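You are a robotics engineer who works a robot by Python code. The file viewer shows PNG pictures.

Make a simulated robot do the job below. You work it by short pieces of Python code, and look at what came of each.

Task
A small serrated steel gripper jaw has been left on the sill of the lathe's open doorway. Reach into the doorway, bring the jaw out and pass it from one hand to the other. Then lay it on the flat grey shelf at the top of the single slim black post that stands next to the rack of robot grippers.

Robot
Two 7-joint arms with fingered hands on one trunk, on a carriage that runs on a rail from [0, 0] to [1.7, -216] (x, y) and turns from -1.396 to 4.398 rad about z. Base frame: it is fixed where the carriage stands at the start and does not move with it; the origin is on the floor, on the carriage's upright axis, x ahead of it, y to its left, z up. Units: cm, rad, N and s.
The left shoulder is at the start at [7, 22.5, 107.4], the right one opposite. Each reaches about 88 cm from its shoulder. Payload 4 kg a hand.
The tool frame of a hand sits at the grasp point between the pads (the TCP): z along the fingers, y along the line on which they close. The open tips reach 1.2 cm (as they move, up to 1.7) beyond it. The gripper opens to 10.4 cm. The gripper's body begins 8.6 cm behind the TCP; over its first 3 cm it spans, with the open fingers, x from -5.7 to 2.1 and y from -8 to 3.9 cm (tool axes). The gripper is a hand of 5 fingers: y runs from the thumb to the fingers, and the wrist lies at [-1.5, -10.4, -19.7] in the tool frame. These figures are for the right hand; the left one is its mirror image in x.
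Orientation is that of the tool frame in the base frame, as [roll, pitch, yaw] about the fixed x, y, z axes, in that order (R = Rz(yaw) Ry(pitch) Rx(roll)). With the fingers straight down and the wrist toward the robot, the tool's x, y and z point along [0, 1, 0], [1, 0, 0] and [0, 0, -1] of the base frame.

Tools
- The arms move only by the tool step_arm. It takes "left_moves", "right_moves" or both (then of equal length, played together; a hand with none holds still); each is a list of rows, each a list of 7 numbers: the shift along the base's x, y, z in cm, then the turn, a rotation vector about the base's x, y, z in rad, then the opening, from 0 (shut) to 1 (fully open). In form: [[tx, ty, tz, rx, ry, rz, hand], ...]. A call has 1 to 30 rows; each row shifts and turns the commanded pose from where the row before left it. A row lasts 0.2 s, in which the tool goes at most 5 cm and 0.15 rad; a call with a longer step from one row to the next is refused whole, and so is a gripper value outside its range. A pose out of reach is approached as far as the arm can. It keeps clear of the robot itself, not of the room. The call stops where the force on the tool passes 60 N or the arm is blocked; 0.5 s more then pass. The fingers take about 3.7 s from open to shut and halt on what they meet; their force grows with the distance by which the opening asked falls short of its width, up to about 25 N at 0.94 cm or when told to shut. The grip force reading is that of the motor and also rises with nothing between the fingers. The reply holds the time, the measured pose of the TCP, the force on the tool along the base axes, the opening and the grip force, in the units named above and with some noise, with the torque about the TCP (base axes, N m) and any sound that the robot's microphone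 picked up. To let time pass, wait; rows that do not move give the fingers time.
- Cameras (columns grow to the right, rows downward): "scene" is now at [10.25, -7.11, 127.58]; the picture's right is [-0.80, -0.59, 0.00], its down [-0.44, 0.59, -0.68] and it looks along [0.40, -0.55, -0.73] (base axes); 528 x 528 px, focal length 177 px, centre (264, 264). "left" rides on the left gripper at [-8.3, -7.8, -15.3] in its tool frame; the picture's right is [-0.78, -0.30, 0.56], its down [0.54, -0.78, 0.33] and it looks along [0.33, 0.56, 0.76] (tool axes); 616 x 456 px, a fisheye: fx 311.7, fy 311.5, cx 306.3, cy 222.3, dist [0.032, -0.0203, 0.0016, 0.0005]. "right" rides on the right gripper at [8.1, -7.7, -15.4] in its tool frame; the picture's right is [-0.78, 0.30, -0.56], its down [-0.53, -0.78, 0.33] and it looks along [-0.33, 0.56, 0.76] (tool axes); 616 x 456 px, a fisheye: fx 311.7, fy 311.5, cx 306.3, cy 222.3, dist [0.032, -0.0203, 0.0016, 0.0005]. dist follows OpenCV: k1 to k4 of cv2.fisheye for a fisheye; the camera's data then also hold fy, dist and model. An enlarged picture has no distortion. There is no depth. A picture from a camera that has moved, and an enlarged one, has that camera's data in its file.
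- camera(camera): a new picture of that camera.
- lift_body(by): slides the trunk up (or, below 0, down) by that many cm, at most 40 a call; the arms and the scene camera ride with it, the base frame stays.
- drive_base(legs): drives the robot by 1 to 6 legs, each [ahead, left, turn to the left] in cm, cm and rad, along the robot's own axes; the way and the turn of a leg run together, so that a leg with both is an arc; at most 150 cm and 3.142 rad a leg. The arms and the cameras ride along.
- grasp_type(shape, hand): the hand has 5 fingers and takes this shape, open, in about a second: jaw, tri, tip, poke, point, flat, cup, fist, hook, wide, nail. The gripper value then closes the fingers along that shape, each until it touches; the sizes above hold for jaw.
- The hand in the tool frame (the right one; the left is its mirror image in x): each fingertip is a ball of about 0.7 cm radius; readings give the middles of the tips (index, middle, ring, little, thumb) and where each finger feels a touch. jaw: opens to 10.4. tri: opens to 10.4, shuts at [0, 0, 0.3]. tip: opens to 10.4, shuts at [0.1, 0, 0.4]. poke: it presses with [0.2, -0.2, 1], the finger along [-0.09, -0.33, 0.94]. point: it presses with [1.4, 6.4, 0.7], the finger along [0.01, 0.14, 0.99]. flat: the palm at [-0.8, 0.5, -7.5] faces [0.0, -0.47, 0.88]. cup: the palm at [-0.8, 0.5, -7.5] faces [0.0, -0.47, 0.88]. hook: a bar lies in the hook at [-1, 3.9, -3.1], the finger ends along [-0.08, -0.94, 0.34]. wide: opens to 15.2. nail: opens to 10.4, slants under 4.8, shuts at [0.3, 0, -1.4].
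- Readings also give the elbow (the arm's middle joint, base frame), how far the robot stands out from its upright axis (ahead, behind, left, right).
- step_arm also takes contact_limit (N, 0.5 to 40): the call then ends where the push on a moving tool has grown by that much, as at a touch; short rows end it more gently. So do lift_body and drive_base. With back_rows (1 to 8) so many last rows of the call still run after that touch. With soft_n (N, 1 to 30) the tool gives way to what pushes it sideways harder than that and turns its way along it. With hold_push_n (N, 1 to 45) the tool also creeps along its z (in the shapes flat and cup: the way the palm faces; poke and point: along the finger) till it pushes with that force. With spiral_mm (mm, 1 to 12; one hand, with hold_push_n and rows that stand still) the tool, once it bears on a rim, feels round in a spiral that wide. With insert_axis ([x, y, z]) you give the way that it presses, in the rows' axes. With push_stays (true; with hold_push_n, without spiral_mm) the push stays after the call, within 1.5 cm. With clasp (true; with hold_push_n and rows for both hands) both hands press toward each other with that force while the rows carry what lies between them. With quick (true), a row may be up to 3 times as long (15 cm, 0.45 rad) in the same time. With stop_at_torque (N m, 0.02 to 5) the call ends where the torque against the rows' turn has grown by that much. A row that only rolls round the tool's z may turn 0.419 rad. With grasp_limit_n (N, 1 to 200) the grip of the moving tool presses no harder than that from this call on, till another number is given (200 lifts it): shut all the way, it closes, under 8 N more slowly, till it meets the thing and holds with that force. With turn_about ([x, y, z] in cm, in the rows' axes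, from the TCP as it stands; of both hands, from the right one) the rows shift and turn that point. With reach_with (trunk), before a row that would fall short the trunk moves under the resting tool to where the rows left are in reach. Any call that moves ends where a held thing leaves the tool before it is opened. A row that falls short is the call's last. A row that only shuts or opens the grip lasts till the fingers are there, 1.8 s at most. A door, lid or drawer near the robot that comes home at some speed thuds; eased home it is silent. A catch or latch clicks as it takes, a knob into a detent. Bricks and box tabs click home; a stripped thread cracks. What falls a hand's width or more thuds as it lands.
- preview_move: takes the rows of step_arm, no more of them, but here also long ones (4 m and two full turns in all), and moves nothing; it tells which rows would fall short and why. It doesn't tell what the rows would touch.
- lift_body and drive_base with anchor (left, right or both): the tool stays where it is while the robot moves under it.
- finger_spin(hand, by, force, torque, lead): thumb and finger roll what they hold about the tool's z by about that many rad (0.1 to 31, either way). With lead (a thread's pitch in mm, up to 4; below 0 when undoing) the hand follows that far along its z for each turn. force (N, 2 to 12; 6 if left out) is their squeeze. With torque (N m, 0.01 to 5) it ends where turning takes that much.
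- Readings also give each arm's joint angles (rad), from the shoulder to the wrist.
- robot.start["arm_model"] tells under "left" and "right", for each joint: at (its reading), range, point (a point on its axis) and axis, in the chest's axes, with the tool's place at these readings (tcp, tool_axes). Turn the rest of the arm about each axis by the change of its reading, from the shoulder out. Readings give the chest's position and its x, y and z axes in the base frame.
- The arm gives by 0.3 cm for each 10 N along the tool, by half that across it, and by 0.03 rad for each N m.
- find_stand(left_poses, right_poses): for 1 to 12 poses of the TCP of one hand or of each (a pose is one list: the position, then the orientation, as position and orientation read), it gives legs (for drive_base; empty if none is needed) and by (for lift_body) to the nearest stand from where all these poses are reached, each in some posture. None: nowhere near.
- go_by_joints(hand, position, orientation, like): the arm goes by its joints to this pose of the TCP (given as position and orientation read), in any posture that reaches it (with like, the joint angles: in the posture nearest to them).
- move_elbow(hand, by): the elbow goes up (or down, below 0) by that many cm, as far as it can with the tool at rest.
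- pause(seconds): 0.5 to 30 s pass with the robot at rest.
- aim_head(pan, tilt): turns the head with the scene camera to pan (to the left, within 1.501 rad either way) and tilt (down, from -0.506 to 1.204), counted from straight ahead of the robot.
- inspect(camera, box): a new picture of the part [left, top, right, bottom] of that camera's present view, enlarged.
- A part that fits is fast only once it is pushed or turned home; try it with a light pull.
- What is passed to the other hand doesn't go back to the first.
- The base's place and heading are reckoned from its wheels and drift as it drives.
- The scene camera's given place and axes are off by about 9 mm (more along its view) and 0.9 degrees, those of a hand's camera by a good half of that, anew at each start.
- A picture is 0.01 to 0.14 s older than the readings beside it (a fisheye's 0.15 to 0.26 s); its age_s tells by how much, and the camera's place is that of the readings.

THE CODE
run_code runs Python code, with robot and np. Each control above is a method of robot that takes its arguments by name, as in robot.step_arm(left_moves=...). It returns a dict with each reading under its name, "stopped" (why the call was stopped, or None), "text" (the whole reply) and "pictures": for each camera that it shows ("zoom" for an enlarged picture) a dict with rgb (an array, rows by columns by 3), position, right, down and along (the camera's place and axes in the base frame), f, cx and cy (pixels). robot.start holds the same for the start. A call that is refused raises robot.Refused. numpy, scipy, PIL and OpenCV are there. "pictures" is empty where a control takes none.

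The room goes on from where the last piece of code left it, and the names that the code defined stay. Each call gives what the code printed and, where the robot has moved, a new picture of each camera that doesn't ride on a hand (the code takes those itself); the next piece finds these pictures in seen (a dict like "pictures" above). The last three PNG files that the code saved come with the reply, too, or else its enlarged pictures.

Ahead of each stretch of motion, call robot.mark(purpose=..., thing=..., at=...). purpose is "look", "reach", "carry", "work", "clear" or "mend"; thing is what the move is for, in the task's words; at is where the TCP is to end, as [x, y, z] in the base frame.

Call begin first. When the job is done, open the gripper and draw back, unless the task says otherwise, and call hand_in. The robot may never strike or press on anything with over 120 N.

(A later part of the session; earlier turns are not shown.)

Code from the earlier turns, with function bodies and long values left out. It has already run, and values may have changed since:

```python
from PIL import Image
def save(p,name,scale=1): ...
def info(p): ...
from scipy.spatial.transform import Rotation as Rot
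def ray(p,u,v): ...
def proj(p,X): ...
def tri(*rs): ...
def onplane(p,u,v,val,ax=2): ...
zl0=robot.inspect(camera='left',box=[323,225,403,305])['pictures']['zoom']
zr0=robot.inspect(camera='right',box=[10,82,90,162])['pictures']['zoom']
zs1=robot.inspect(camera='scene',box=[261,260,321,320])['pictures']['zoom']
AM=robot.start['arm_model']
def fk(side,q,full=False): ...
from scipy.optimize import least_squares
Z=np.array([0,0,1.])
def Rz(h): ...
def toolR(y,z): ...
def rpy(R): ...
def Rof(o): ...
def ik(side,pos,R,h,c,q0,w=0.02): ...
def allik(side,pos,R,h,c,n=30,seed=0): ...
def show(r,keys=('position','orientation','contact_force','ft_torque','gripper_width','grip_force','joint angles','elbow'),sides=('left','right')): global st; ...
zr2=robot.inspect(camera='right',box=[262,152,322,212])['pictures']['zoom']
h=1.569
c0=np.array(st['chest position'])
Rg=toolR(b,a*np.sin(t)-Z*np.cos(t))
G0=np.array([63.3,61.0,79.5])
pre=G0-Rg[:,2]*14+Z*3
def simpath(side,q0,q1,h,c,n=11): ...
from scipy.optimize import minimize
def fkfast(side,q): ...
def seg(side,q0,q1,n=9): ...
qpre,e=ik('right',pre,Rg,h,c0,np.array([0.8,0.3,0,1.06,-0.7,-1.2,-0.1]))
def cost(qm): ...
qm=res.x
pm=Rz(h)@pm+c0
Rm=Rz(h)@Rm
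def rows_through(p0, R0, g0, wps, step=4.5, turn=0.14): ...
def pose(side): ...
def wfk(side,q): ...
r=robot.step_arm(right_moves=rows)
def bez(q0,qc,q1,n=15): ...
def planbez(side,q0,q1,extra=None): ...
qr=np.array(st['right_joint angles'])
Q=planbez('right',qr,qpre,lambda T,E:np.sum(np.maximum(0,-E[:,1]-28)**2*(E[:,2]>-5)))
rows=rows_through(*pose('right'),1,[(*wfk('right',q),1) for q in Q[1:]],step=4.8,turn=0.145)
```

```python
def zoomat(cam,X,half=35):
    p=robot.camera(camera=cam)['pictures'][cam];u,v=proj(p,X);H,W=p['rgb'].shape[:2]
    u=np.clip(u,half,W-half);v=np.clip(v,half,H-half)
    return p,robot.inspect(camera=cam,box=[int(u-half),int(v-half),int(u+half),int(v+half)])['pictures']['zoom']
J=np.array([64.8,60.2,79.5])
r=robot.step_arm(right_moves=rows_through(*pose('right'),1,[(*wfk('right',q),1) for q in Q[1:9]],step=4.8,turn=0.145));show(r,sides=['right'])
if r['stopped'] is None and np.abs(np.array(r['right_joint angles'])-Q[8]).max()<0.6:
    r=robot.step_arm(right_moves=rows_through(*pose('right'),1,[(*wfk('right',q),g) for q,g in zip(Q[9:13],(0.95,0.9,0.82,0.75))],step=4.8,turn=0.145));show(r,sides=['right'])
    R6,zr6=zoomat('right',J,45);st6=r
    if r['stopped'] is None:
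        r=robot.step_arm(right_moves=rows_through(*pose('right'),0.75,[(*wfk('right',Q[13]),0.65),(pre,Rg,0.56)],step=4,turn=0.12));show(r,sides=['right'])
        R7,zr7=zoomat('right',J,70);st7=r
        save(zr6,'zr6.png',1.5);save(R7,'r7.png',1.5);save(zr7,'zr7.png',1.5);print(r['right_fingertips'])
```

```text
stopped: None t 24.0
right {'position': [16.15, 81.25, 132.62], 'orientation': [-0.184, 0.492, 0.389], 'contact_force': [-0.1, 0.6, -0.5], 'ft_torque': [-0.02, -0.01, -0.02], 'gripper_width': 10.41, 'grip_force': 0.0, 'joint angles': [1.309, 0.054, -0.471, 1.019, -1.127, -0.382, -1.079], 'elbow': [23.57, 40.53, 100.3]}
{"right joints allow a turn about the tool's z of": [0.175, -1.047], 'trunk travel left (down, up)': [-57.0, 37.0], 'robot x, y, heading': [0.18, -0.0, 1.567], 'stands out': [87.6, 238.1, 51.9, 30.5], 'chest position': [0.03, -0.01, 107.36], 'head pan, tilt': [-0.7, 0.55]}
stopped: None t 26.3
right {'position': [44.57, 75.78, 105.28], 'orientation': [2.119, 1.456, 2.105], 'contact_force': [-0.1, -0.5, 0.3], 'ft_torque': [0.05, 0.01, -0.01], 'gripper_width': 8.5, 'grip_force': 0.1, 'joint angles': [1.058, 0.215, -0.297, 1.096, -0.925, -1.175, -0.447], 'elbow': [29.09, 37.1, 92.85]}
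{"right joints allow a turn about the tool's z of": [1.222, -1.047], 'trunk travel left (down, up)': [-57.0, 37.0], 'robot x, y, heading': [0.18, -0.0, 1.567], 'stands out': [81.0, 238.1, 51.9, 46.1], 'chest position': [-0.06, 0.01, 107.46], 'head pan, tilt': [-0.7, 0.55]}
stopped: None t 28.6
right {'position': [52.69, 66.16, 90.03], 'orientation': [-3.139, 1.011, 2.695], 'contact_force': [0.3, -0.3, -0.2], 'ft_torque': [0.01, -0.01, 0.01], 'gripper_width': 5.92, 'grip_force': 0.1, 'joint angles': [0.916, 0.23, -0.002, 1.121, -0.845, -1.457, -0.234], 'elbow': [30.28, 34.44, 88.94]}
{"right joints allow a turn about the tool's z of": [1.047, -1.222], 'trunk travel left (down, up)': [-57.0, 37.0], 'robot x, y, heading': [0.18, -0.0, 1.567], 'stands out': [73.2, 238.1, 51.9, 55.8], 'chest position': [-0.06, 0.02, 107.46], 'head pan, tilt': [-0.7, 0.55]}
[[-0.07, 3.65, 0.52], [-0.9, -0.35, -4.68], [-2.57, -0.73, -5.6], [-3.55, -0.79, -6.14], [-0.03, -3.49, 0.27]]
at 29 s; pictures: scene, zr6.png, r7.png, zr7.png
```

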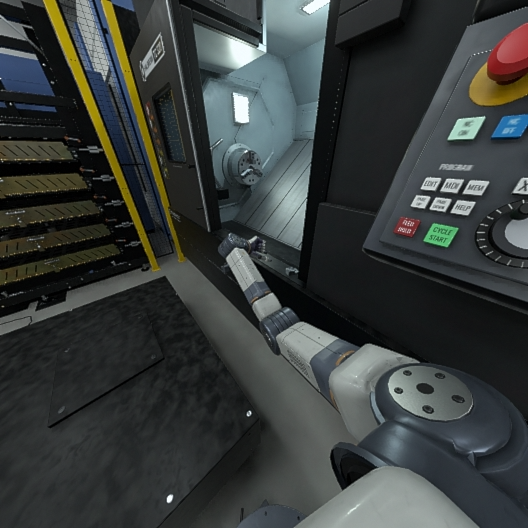

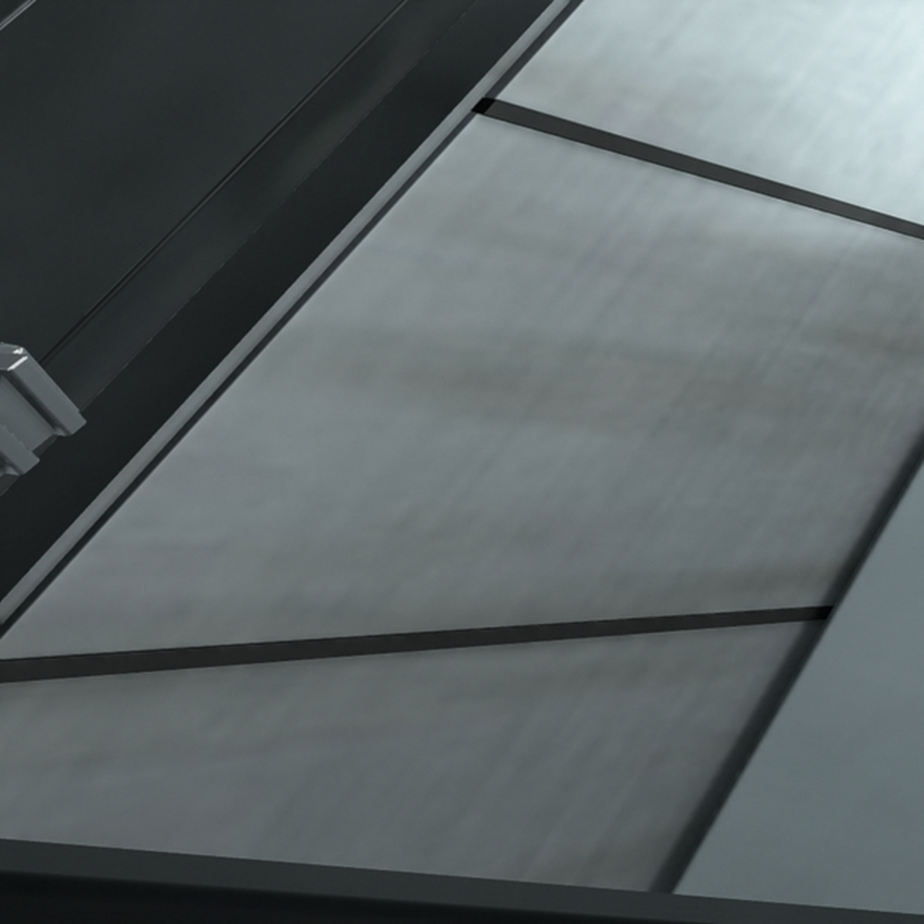

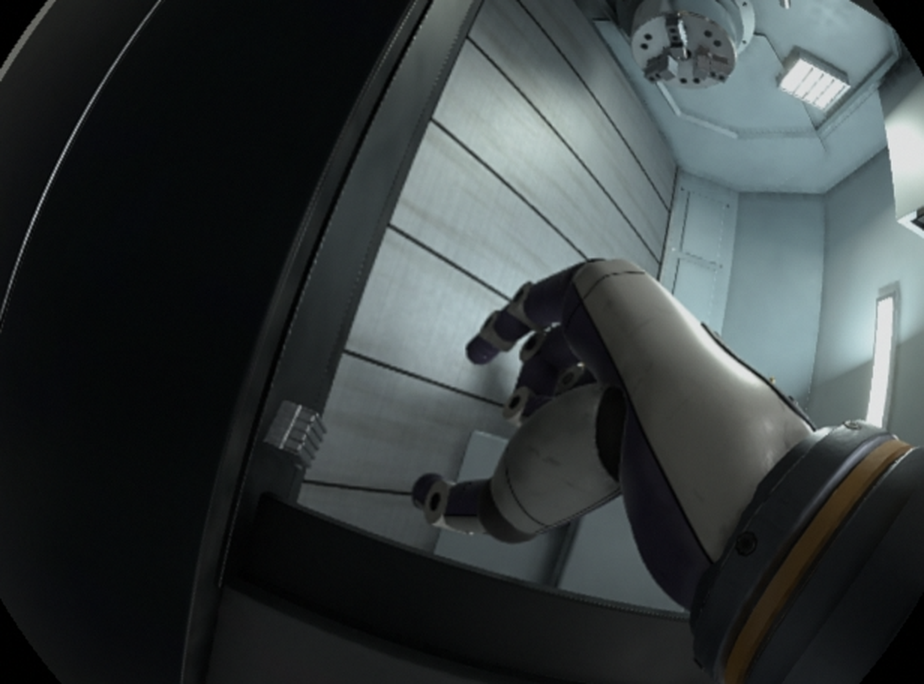

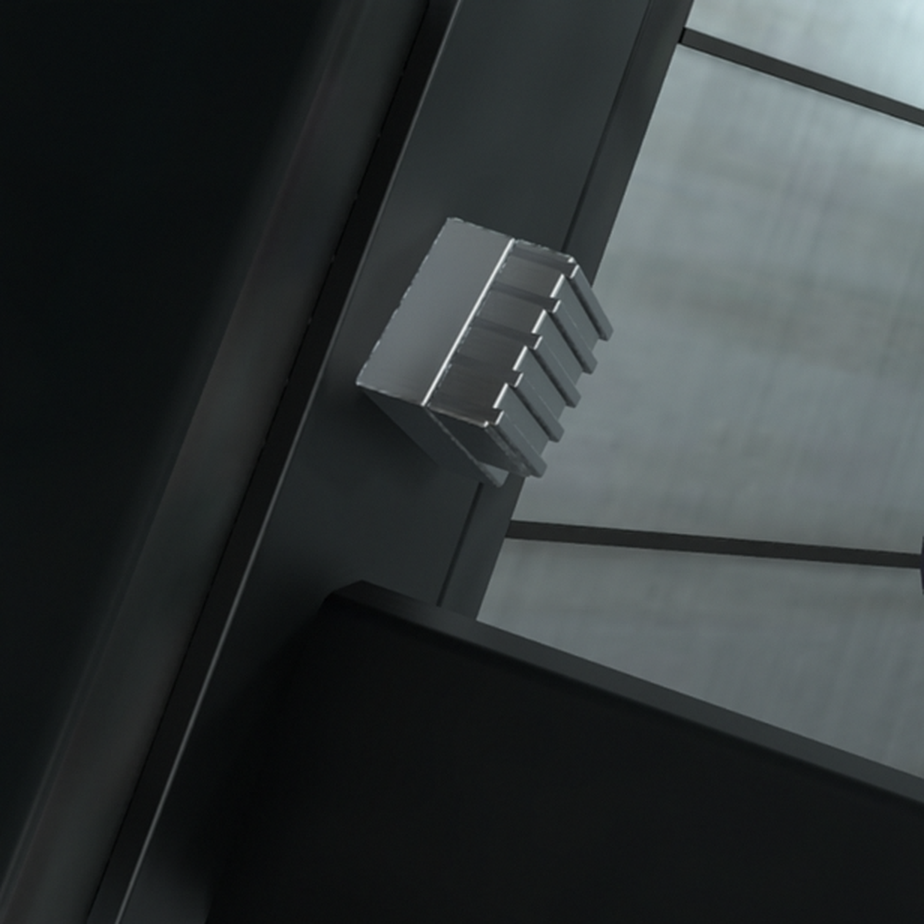

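```python
from PIL import ImageDraw
def tipsW(r,side):
    return np.array(r[side+'_position'])+np.array(r[side+'_fingertips'])@Rof(r[side+'_orientation']).T
def overlay(p,name,balls=(),lines=(),scale=1.5,gamma=0.7):
    im=Image.fromarray((255*(p['rgb']/255.)**gamma).astype(np.uint8));im=im.resize((int(im.width*scale),int(im.height*scale)),Image.LANCZOS);d=ImageDraw.Draw(im)
    for X,rad in balls:
        v=np.array(X)-np.array(p['position']);v/=np.linalg.norm(v);e1=np.cross(v,Z);e1/=np.linalg.norm(e1);e2=np.cross(v,e1)
        d.line([tuple(proj(p,X+rad*(np.cos(t_)*e1+np.sin(t_)*e2))*scale) for t_ in np.linspace(0,2*np.pi,30)],fill=(255,0,0))
    for A_,B_ in lines: d.line([tuple(proj(p,np.array(A_)+(np.array(B_)-np.array(A_))*f)*scale) for f in np.linspace(0,1,6)],fill=(0,255,0))
    im.save(name)
T7=tipsW(st7,'right')
_,zt7=zoomat('right',(T7[0]+T7[4])/2,75);overlay(zt7,'zt7.png',[(x,0.7) for x in T7])
S7,zs7=zoomat('scene',(pre+J)/2,32);overlay(zs7,'zs7.png',[(x,0.7) for x in T7],scale=2)
overlay(R6,'r6.png',[(J,0.5)],scale=2)
```

```text
at 29 s; pictures: zt7.png, zs7.png, r6.png
```

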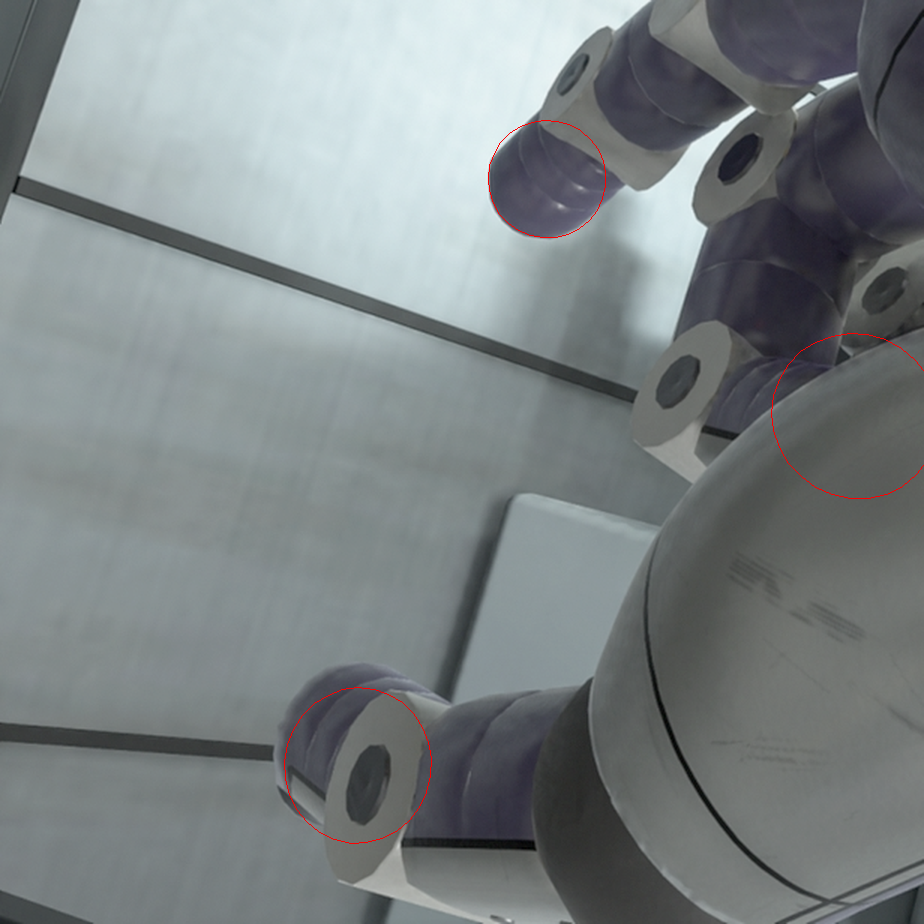

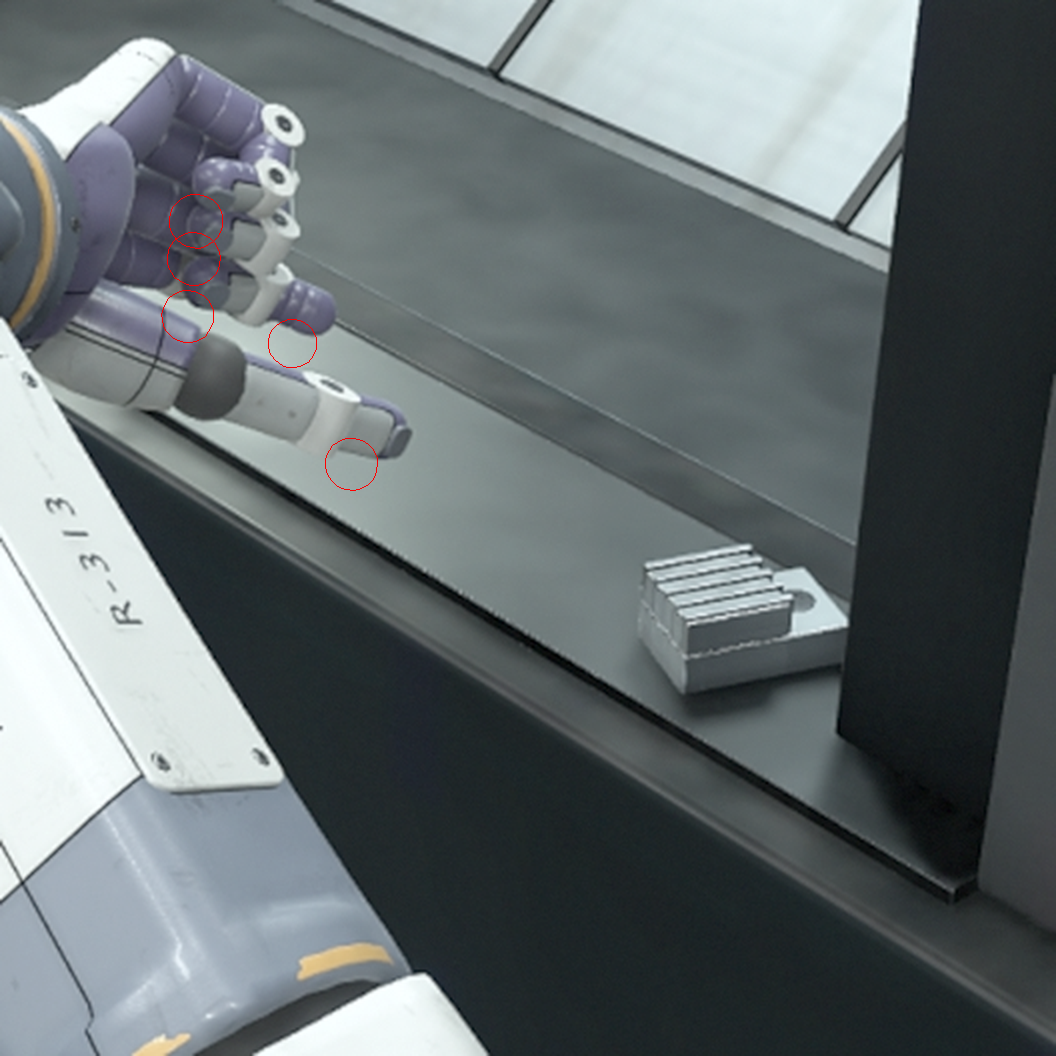

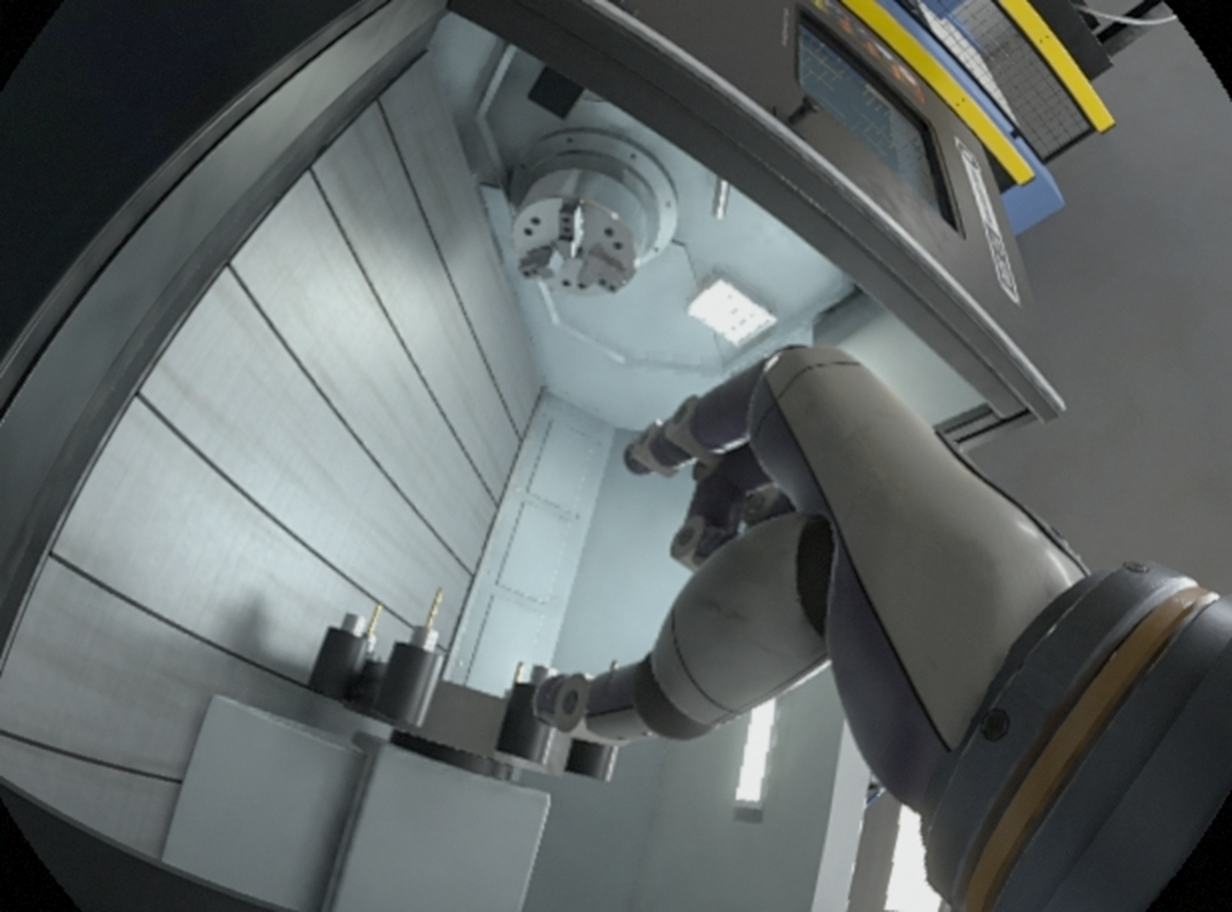

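```python
def corr(p,d):
    M=np.c_[p['right'],p['down'],p['along']];q=dict(p);M2=M@Rot.from_rotvec(d[3:6]).as_matrix()
    q['position']=np.array(p['position'])+M@d[:3];q['right'],q['down'],q['along']=M2.T;return q
def jawpts(dim):
    L,W,H1,H2,L2=dim
    return {k:np.array(v) for k,v in dict(A=(0,-W/2,0),B=(0,W/2,0),C=(0,-W/2,H1),D=(0,W/2,H1),E=(0,W/2,H2),F=(L2,W/2,H2),G=(L2,-W/2,H2),H=(L,-W/2,H1),I=(L,W/2,H1),K=(0,-W/2,H2),M=(L,-W/2,0),N=(L,W/2,0),O=(L2,-W/2,H1),P=(L2,W/2,H1)).items()}
EDG='AB CD KE AK BE EF KG FG GO FP OP OH PI HI HM IN MN AM BN'.split()
obs=[('right',zr7,1.5,0.05,dict(A=(356,384),B=(450,217),C=(424,406),D=(514,239),E=(579,264),F=(615,329),G=(541,477),K=(493,428),H=(499,487))),
('scene',zs7,2,0.05,dict(A=(685,694),C=(686,658),E=(644,563),F=(751,544),G=(793,600),H=(849,624),B=(639,630))),
('right',zr2,1.5,0.2,dict(A=(363,505),E=(419,380),F=(516,424),H=(536,549),I=(546,461),K=(405,464),G=(505,506))),
('left',zl0,1,0.2,dict(A=(360,378),E=(251,371),F=(250,284),H=(339,231),I=(261,242),G=(327,274),K=(331,363))),
('right',zr0,1,0.2,dict(A=(346,387),E=(301,322),F=(366,312))),
('scene',zs1,1.6,0.2,dict(A=(379,511),E=(349,396),F=(441,383),I=(490,404))),
('right',zr6,1.5,0.1,dict(E=(27,350),F=(86,421)))]
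fixed=[('scene',zs7,2,T7[0],(311,310),0.08),('scene',zs7,2,T7[4],(385,432),0.2),('scene',zs7,2,T7[1],(207,283),0.1),('right',zt7,1.5,T7[0],(547,179),0.06),('right',zt7,1.5,T7[4],(352,748),0.2)]
CI={'scene':0,'left':1,'right':2}
def rayres(p,uv,X):
    o,d=ray(p,*uv);return np.cross(X-o,d)
def fba(x):
    o=x[:3];Rj=Rz(x[3]);JP=jawpts(x[4:9]);cal=x[9:27].reshape(3,6);sh=x[27:].reshape(-1,3);out=[]
    for i,(cam,p,s_,sig,ob) in enumerate(obs):
        pc=corr(p,cal[CI[cam]])
        for k,uv in ob.items(): out.append(rayres(pc,np.array(uv)/s_,o+Rj@JP[k]+sh[i])/0.05)
        out.append(sh[i]/(sig*1.5))
    for cam,p,s_,X,uv,sig in fixed: out.append(rayres(corr(p,cal[CI[cam]]),np.array(uv)/s_,X)/sig)
    out.append(cal[0]/np.array([.5,.5,.8,.01,.01,.01]));out+= [cal[i]/np.array([.3,.3,.45,.006,.006,.006]) for i in(1,2)]
    return np.concatenate(out)
sol=least_squares(fba,np.r_[62.5,61,78,-0.45,5,3.4,1.3,2.5,3.3,np.zeros(18+3*len(obs))]);x=sol.x
sd=np.sqrt(np.diag(np.linalg.inv(sol.jac.T@sol.jac)))
print(x[:9],sd[:9],np.degrees(x[3]),2*sol.cost,len(sol.fun));CAL=x[9:27].reshape(3,6);print(CAL,x[27:].reshape(-1,3))
Jo,Jyaw,DIM=x[:3],x[3],x[4:9]
def jawlines(o,Rj): JP=jawpts(DIM);return [(o+Rj@JP[e[0]],o+Rj@JP[e[1]]) for e in EDG]
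overlay(corr(zr7,CAL[2]),'o1.png',lines=jawlines(Jo,Rz(Jyaw)))
print('jamb',tri(ray(corr(zr7,CAL[2]),330/1.5,596/1.5),ray(corr(zs7,CAL[0]),838/2,733/2)),onplane(corr(zr7,CAL[2]),361/1.5,581/1.5,Jo[2]))
```

```text
[62.259 61.672 77.575 -0.401  5.441  3.262  1.326  2.64   3.473] [0.189 0.1   0.127 0.005 0.038 0.025 0.035 0.033 0.028] -23.001869296773748 80.75684901587145 171
[[-0.306 -0.252  0.145 -0.015 -0.004  0.016]
 [ 0.007 -0.002  0.21  -0.    -0.001  0.   ]
 [ 0.081 -0.083 -0.813 -0.002 -0.002 -0.001]] [[-0.054 -0.106 -0.132]
 [ 0.021  0.034  0.062]
 [ 0.13   0.108  0.041]
 [-0.052 -0.024  0.074]
 [-0.043  0.089  0.01 ]
 [-0.068 -0.054 -0.022]
 [ 0.14   0.26   0.251]]
jamb (array([63.702, 55.87 , 77.434]), [0.06, 0.06]) [64.303 56.068 77.575]
at 29 s; pictures: o1.png
```

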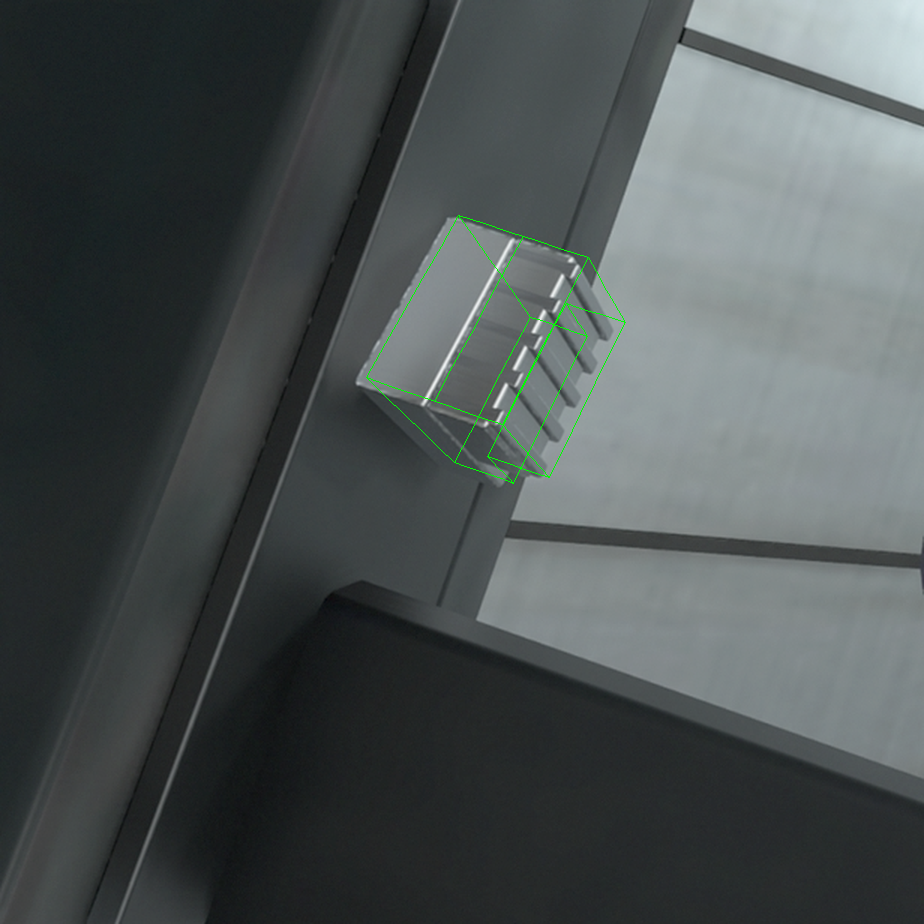

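```python
a=Rz(Jyaw)[:,0];b=np.cross(Z,a);t=np.radians(58);Rg=toolR(b,a*np.sin(t)-Z*np.cos(t))
G=Jo+1.2*a+1.6*Z-0.45*Rg[:,2]-0.05*b;print(G)
robot.mark(purpose='reach',thing='gripper jaw on the sill of the doorway',at=G.tolist())
r=robot.step_arm(right_moves=rows_through(*pose('right'),0.56,[(G-3.2*Rg[:,2]+0.5*Z,Rg,0.52)],step=2.5));show(r,sides=['right']);st8=r
T8=tipsW(r,'right')
R8,zr8=zoomat('right',G-1.2*Rg[:,2],80);S8,zs8=zoomat('scene',G,22)
overlay(corr(zr8,CAL[2]),'o1.png',[(x,0.7) for x in T8[[0,4]]],lines=jawlines(Jo,Rz(Jyaw)))
overlay(corr(zs8,CAL[0]),'o2.png',[(x,0.7) for x in T8[[0,1,4]]],lines=jawlines(Jo,Rz(Jyaw)),scale=2)
```

```text
[62.993 61.306 79.413]
stopped: None t 30.1
right {'position': [60.55, 62.34, 81.45], 'orientation': [-3.137, 1.012, 2.74], 'contact_force': [-0.5, -0.5, 0.1], 'ft_torque': [0.01, 0.02, 0.01], 'gripper_width': 5.42, 'grip_force': 0.1, 'joint angles': [0.705, 0.349, 0.094, 1.166, -0.733, -1.258, -0.209], 'elbow': [34.3, 28.9, 84.5]}
{"right joints allow a turn about the tool's z of": [1.222, -1.396], 'trunk travel left (down, up)': [-57.0, 37.0], 'robot x, y, heading': [0.18, -0.0, 1.567], 'stands out': [69.2, 238.1, 51.8, 63.3], 'chest position': [-0.02, 0.01, 107.46], 'head pan, tilt': [-0.7, 0.55]}
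at 30 s; pictures: scene, o1.png, o2.png
```

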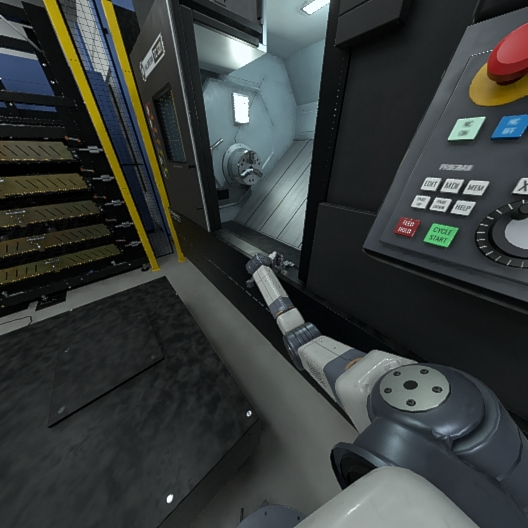

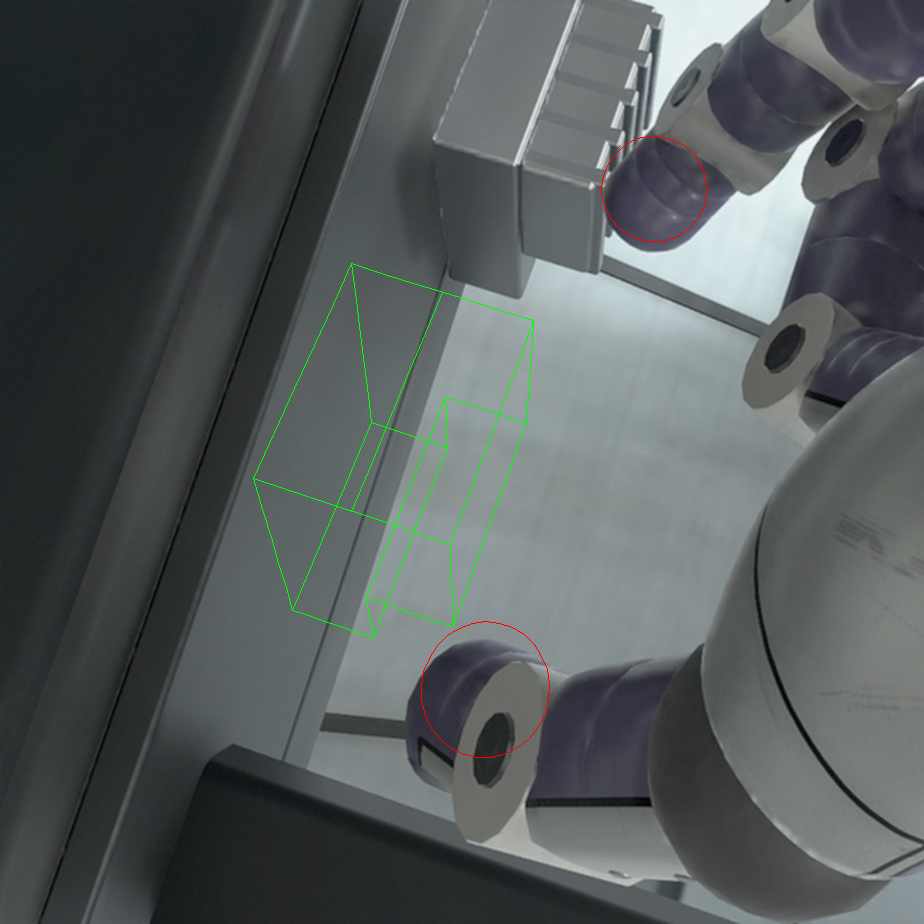

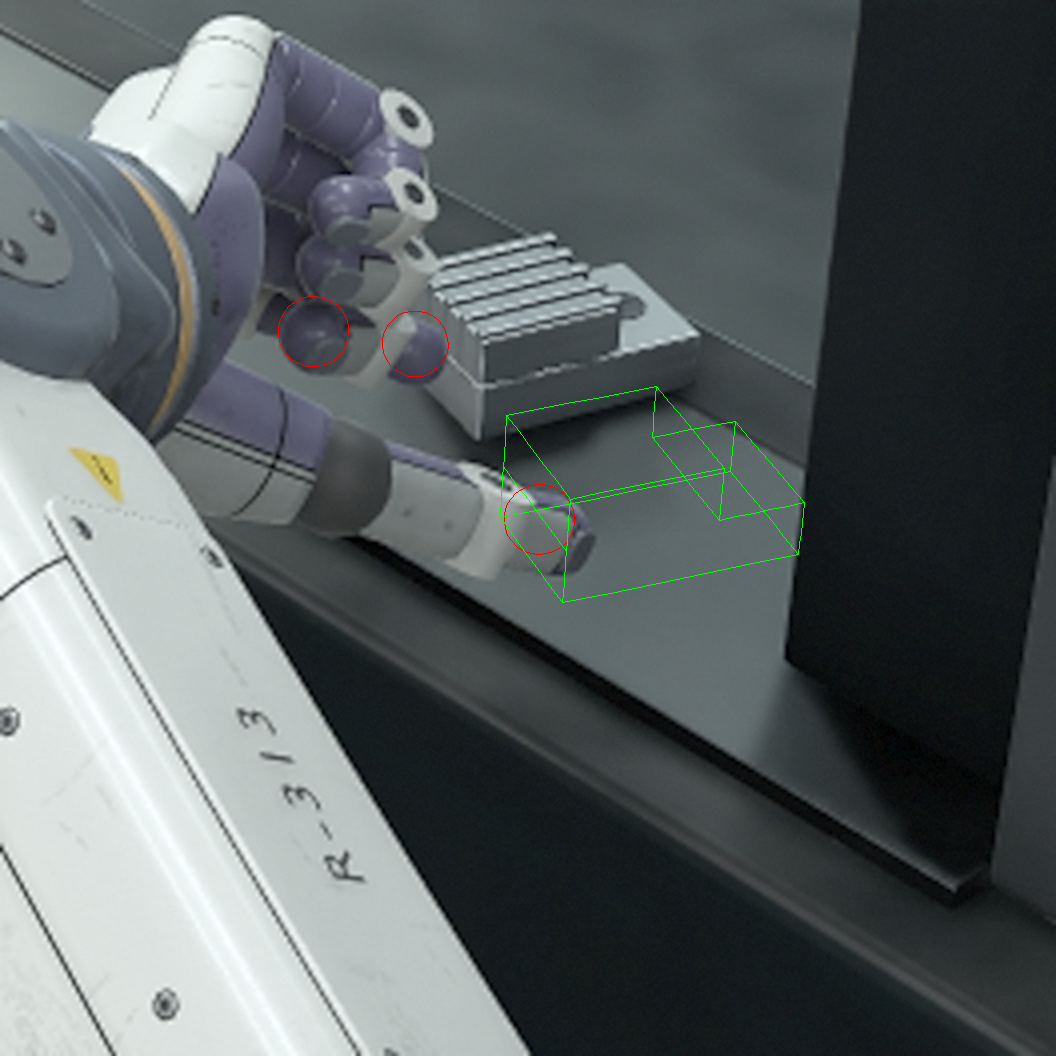

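```python
print(r['text'])
R9,zr9=zoomat('right',Jo+np.array([1.5,4,1.3]),60);S9,zs9=zoomat('scene',Jo+np.array([1.5,4,1.3]),22)
overlay(zr9,'o1.png');overlay(zs9,'o2.png',scale=2)
print(tri(ray(corr(zr8,CAL[2]),434/1.5,141/1.5),ray(corr(zs8,CAL[0]),478/2,442/2)))
print('jamb',tri(ray(corr(zr8,CAL[2]),203/1.5,765/1.5),ray(corr(zs8,CAL[0]),786/2,657/2)))
```

```text
time: 30.1
left_position: [-45.48, 38.32, 143.78]
left_orientation: [-3.141, 0.002, -3.14]
left_contact_force: [0.3, -0.1, -0.5]
left_ft_torque: [0.02, 0.0, 0.0]
left_gripper_width: 10.36
left_grip_force: 0.1
left_shape: jaw
left_fingertips: [[-0.64, 5.84, 0.34], [1.13, 5.88, 0.39], [2.77, 5.98, 0.06], [4.33, 5.71, -1.89], [-0.04, -5.87, 0.17]]
left_joint angles: [-0.141, 2.559, 0.738, 0.557, 2.182, -1.941, -0.182]
left_elbow: [-40.01, 12.7, 136.34]
right_position: [60.55, 62.34, 81.45]
right_orientation: [-3.137, 1.012, 2.74]
right_contact_force: [-0.5, -0.5, 0.1]
right_ft_torque: [0.01, 0.02, 0.01]
right_gripper_width: 5.42
right_grip_force: 0.1
right_shape: tip
right_fingertips: [[-0.08, 3.36, 0.4], [-0.9, -0.43, -4.67], [-2.51, -0.67, -5.5], [-3.7, -0.77, -6.15], [-0.03, -3.49, 0.27]]
right_joint angles: [0.705, 0.349, 0.094, 1.166, -0.733, -1.258, -0.209]
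right_elbow: [34.3, 28.9, 84.5]
right joints allow a turn about the tool's z of: [1.222, -1.396]
trunk travel left (down, up): [-57.0, 37.0]
robot x, y, heading: [0.18, -0.0, 1.567]
stands out: [69.2, 238.1, 51.8, 63.3]
chest position: [-0.02, 0.01, 107.46]
chest axes: [[0.0005, 1.0, 0.0001], [-1.0, 0.0005, 0.0004], [0.0004, -0.0001, 1.0]]
head pan, tilt: [-0.7, 0.55]
(array([64.427, 65.333, 77.78 ]), [0.02, 0.02])
jamb (array([63.904, 56.104, 77.501]), [0.15, 0.15])
at 30 s; pictures: o1.png, o2.png
```

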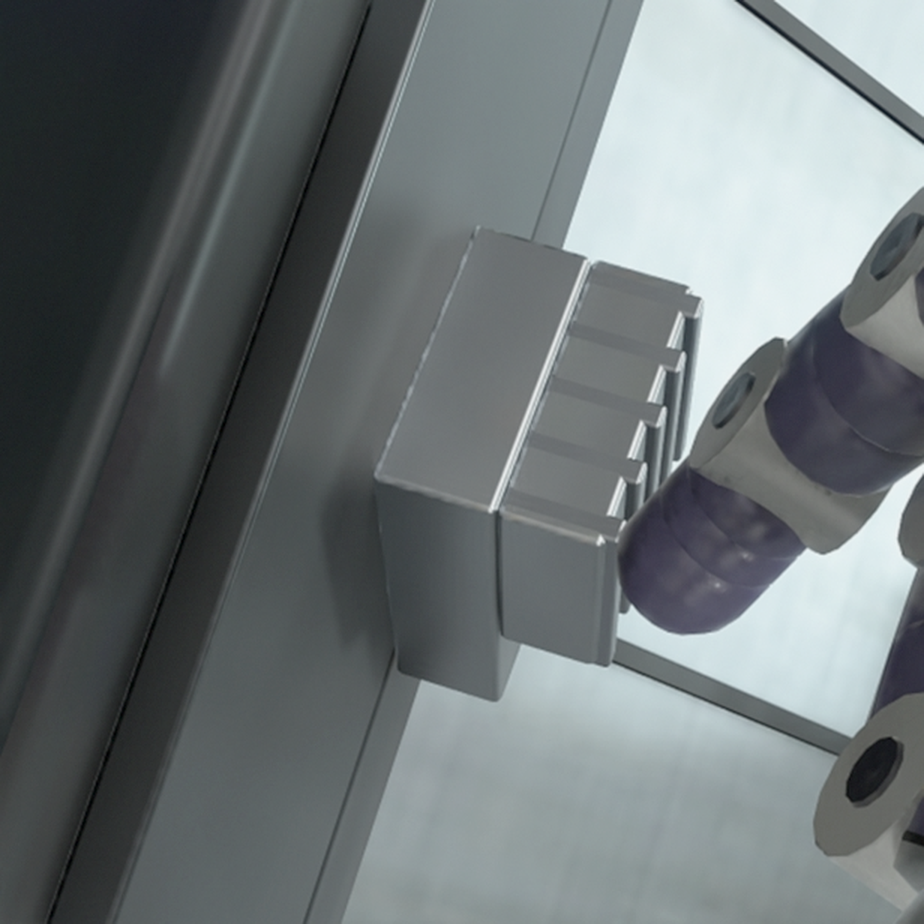

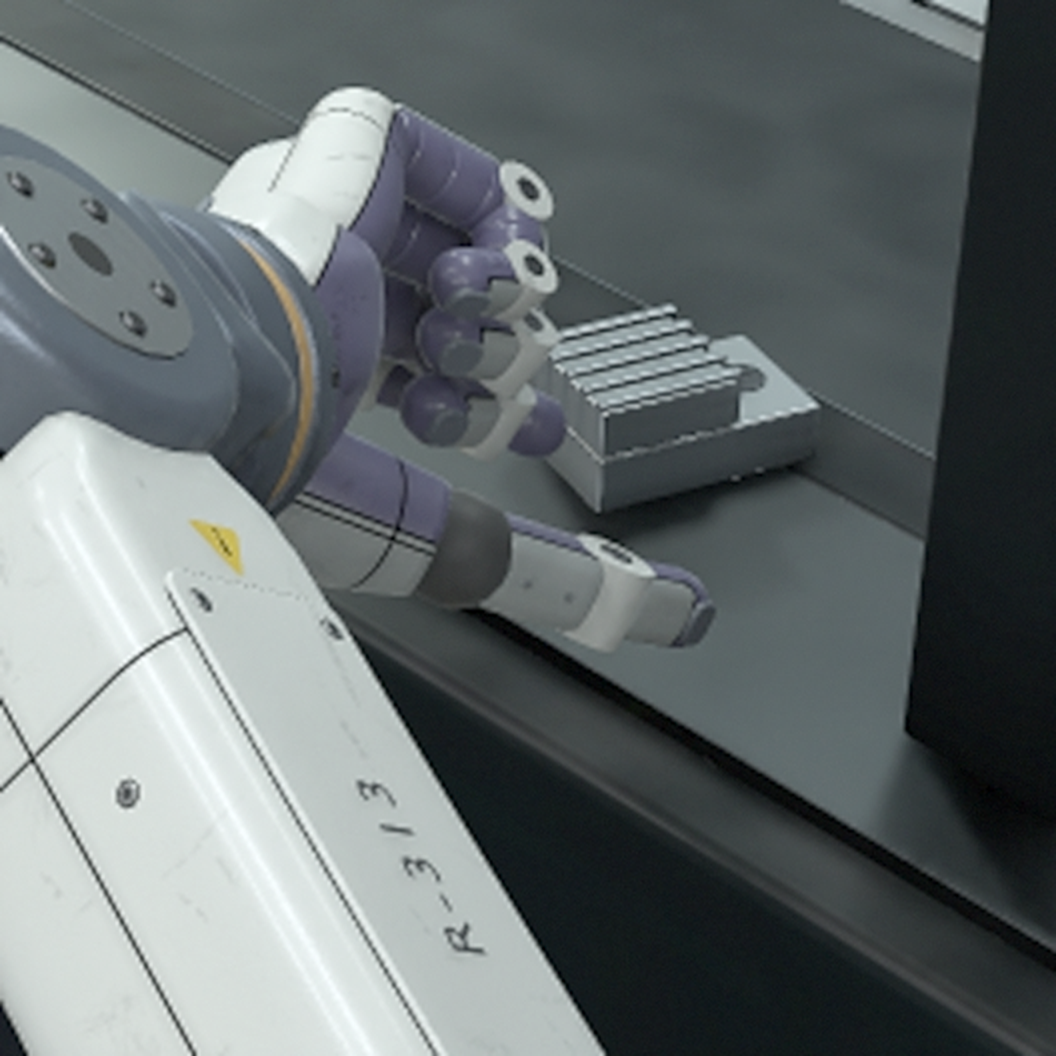

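```python
obs2=[('right',zr9,1.5,0.05,dict(A=(375,477),B=(478,226),C=(494,512),D=(591,257),E=(704,297),G=(610,667),K=(617,538),H=(498,702),M=(398,670))),
('scene',zs9,2,0.05,dict(A=(600,514),C=(603,460),F=(675,305),G=(743,380),H=(820,407),I=(744,334),M=(814,456)))]
fixed2=fixed+[('right',zr8,1.5,T8[0],(656,194),0.06),('right',zr8,1.5,T8[4],(481,716),0.2),('scene',zs8,2,T8[0],(414,350),0.08),('scene',zs8,2,T8[1],(314,338),0.1)]
jobs=[(0,zr7,1.5,(330,596)),(1,zs7,2,(838,733)),(2,zr2,1.5,(450,634)),(4,zr0,1,(440,411)),(5,zs1,1.6,(506,551)),(7,zr8,1.5,(203,765)),(8,zs8,2,(786,657))]
allobs=obs+obs2
def fba2(x):
    JP=jawpts(x[4:9]);cal=x[9:27].reshape(3,6);sh=x[33:].reshape(-1,3);out=[]
    for i,(cam,p,s_,sig,ob) in enumerate(allobs):
        o,Rj=(x[:3],Rz(x[3])) if i<len(obs) else (np.r_[x[27:29],x[2]],Rz(x[29]))
        pc=corr(p,cal[CI[cam]])
        for k,uv in ob.items(): out.append(rayres(pc,np.array(uv)/s_,o+Rj@JP[k]+sh[i])/0.05)
        out.append(sh[i]/(sig*1.5))
    for i,p,s_,uv in jobs: out.append(rayres(corr(p,cal[CI[allobs[i][0]]]),np.array(uv)/s_,x[30:33]+sh[i])/0.08)
    for cam,p,s_,X,uv,sig in fixed2: out.append(rayres(corr(p,cal[CI[cam]]),np.array(uv)/s_,X)/sig)
    out.append(cal[0]/np.array([.5,.5,.8,.01,.01,.01]));out+= [cal[i]/np.array([.3,.3,.45,.006,.006,.006]) for i in(1,2)]
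    return np.concatenate(out)
sol=least_squares(fba2,np.r_[x[:27],65,66.8,-0.4,63.8,56,77.5,np.zeros(3*len(allobs))]);x2=sol.x
sd=np.sqrt(np.diag(np.linalg.inv(sol.jac.T@sol.jac)))
print(x2[:9],x2[27:33],sd[27:30],np.degrees(x2[29]),2*sol.cost,len(sol.fun));CAL=x2[9:27].reshape(3,6);print(CAL,x2[33:].reshape(-1,3))
Jo,Jyaw,DIM=np.r_[x2[27:29],x2[2]],x2[29],x2[4:9]
overlay(corr(zr9,CAL[2]),'o1.png',[(T8[0],0.7)],lines=jawlines(Jo,Rz(Jyaw)))
print('tips in jaw frame',(T8-Jo)@Rz(Jyaw))
print('sill edges',onplane(corr(zs9,CAL[0]),700/2,735/2,Jo[2]),onplane(corr(zs9,CAL[0]),900/2,527/2,Jo[2]))
```

```text
[62.373 61.787 77.641 -0.4    5.436  3.256  1.34   2.648  3.46 ] [65.185 67.004 -0.301 63.88  56.07  77.496] [0.146 0.084 0.007] -17.26772119796538 115.3636324566534 258
[[-0.348 -0.518  0.572 -0.018 -0.003  0.011]
 [-0.022 -0.01   0.262 -0.    -0.002 -0.   ]
 [ 0.047 -0.081 -0.731  0.    -0.001 -0.001]] [[-0.092 -0.151 -0.209]
 [ 0.014  0.009  0.03 ]
 [ 0.108  0.114  0.096]
 [-0.079 -0.051  0.073]
 [-0.018 -0.088 -0.058]
 [-0.016 -0.065 -0.042]
 [ 0.121  0.246  0.219]
 [ 0.045  0.049  0.07 ]
 [ 0.003  0.037  0.05 ]]
tips in jaw frame [[-2.313 -2.528  3.656]
 [-6.549 -5.888  7.049]
 [-6.425 -6.138  8.854]
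 [-6.356 -6.242 10.208]
 [-3.161 -9.327  3.699]]
sill edges [60.462 58.599 77.641] [69.27  60.841 77.641]
at 30 s; pictures: o1.png
```

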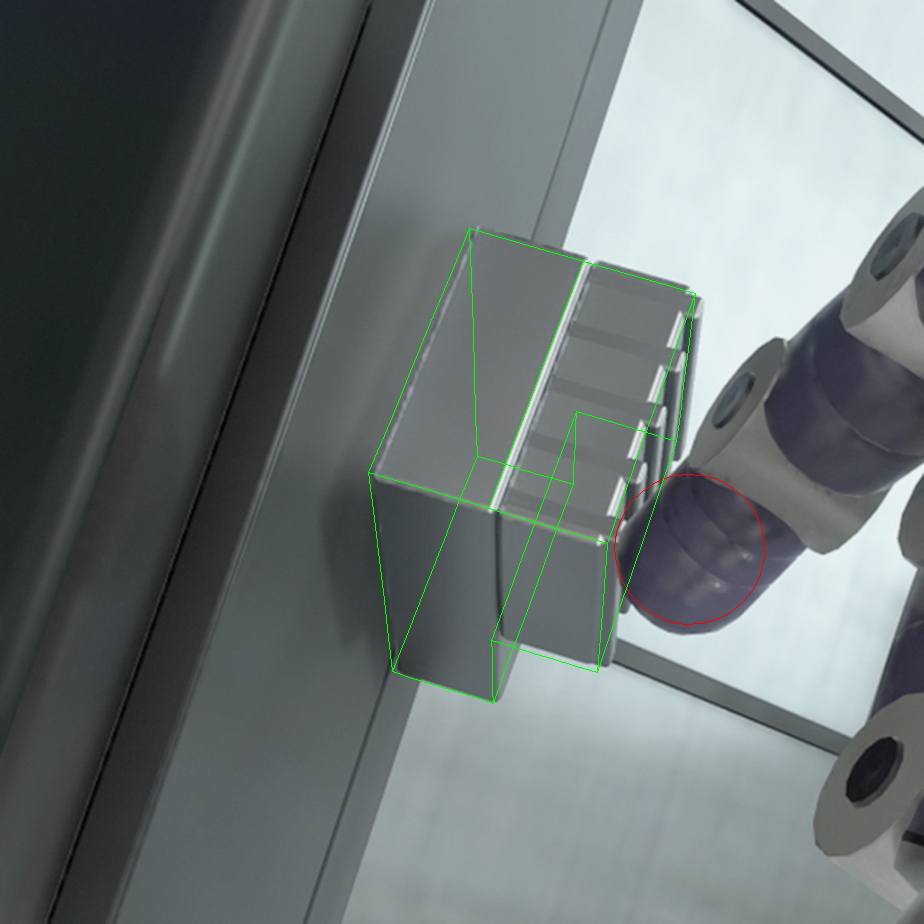

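```python
Jo=Jo+np.array([0.03,0.04,0.05])
a=Rz(Jyaw)[:,0];b=np.cross(Z,a);t=np.radians(58);Rg=toolR(b,a*np.sin(t)-Z*np.cos(t))
G=Jo+1.25*a+1.8*Z-0.42*Rg[:,2];print(G)
robot.mark(purpose='reach',thing='gripper jaw on the sill of the doorway',at=G.tolist())
r=robot.step_arm(right_moves=rows_through(*pose('right'),0.52,[(G-3.6*Rg[:,2]-0.3*b,Rg,0.52),(G-2.6*Rg[:,2],Rg,0.52)],step=2));show(r,sides=['right']);st8=r
def look(J0,Rj,X,sides=('right',),half=80,cam='right',sh=22):
    global zh,zs
    T=np.vstack([tipsW(st,s_)[[0,4]] for s_ in sides])
    _,zh=zoomat(cam,X,half);_,zs=zoomat('scene',X,sh)
    overlay(corr(zh,CAL[CI[cam]]),'o1.png',[(x,0.7) for x in T],lines=jawlines(J0,Rj))
    overlay(corr(zs,CAL[0]),'o2.png',[(x,0.7) for x in T],lines=jawlines(J0,Rj),scale=2)
    print('tips in jaw frame',(T-J0)@Rj)
look(Jo,Rz(Jyaw),G-1.2*Rg[:,2])
```

```text
[66.069 66.779 79.714]
stopped: None t 31.5
right {'position': [63.94, 67.46, 81.23], 'orientation': [3.139, 1.012, 2.836], 'contact_force': [0.4, 1.3, 0.2], 'ft_torque': [0.0, -0.04, -0.01], 'gripper_width': 5.41, 'grip_force': 0.0, 'joint angles': [0.862, 0.394, 0.063, 0.862, -0.695, -1.038, -0.197], 'elbow': [35.74, 31.85, 88.73]}
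{"right joints allow a turn about the tool's z of": [0.873, -0.873], 'trunk travel left (down, up)': [-57.0, 37.0], 'robot x, y, heading': [0.18, -0.0, 1.567], 'stands out': [73.8, 238.1, 51.8, 66.4], 'chest position': [-0.04, 0.03, 107.46], 'head pan, tilt': [-0.7, 0.55]}
tips in jaw frame [[-0.953  3.378  3.399]
 [-1.103 -3.472  3.416]]
at 32 s; pictures: scene, o1.png, o2.png
```

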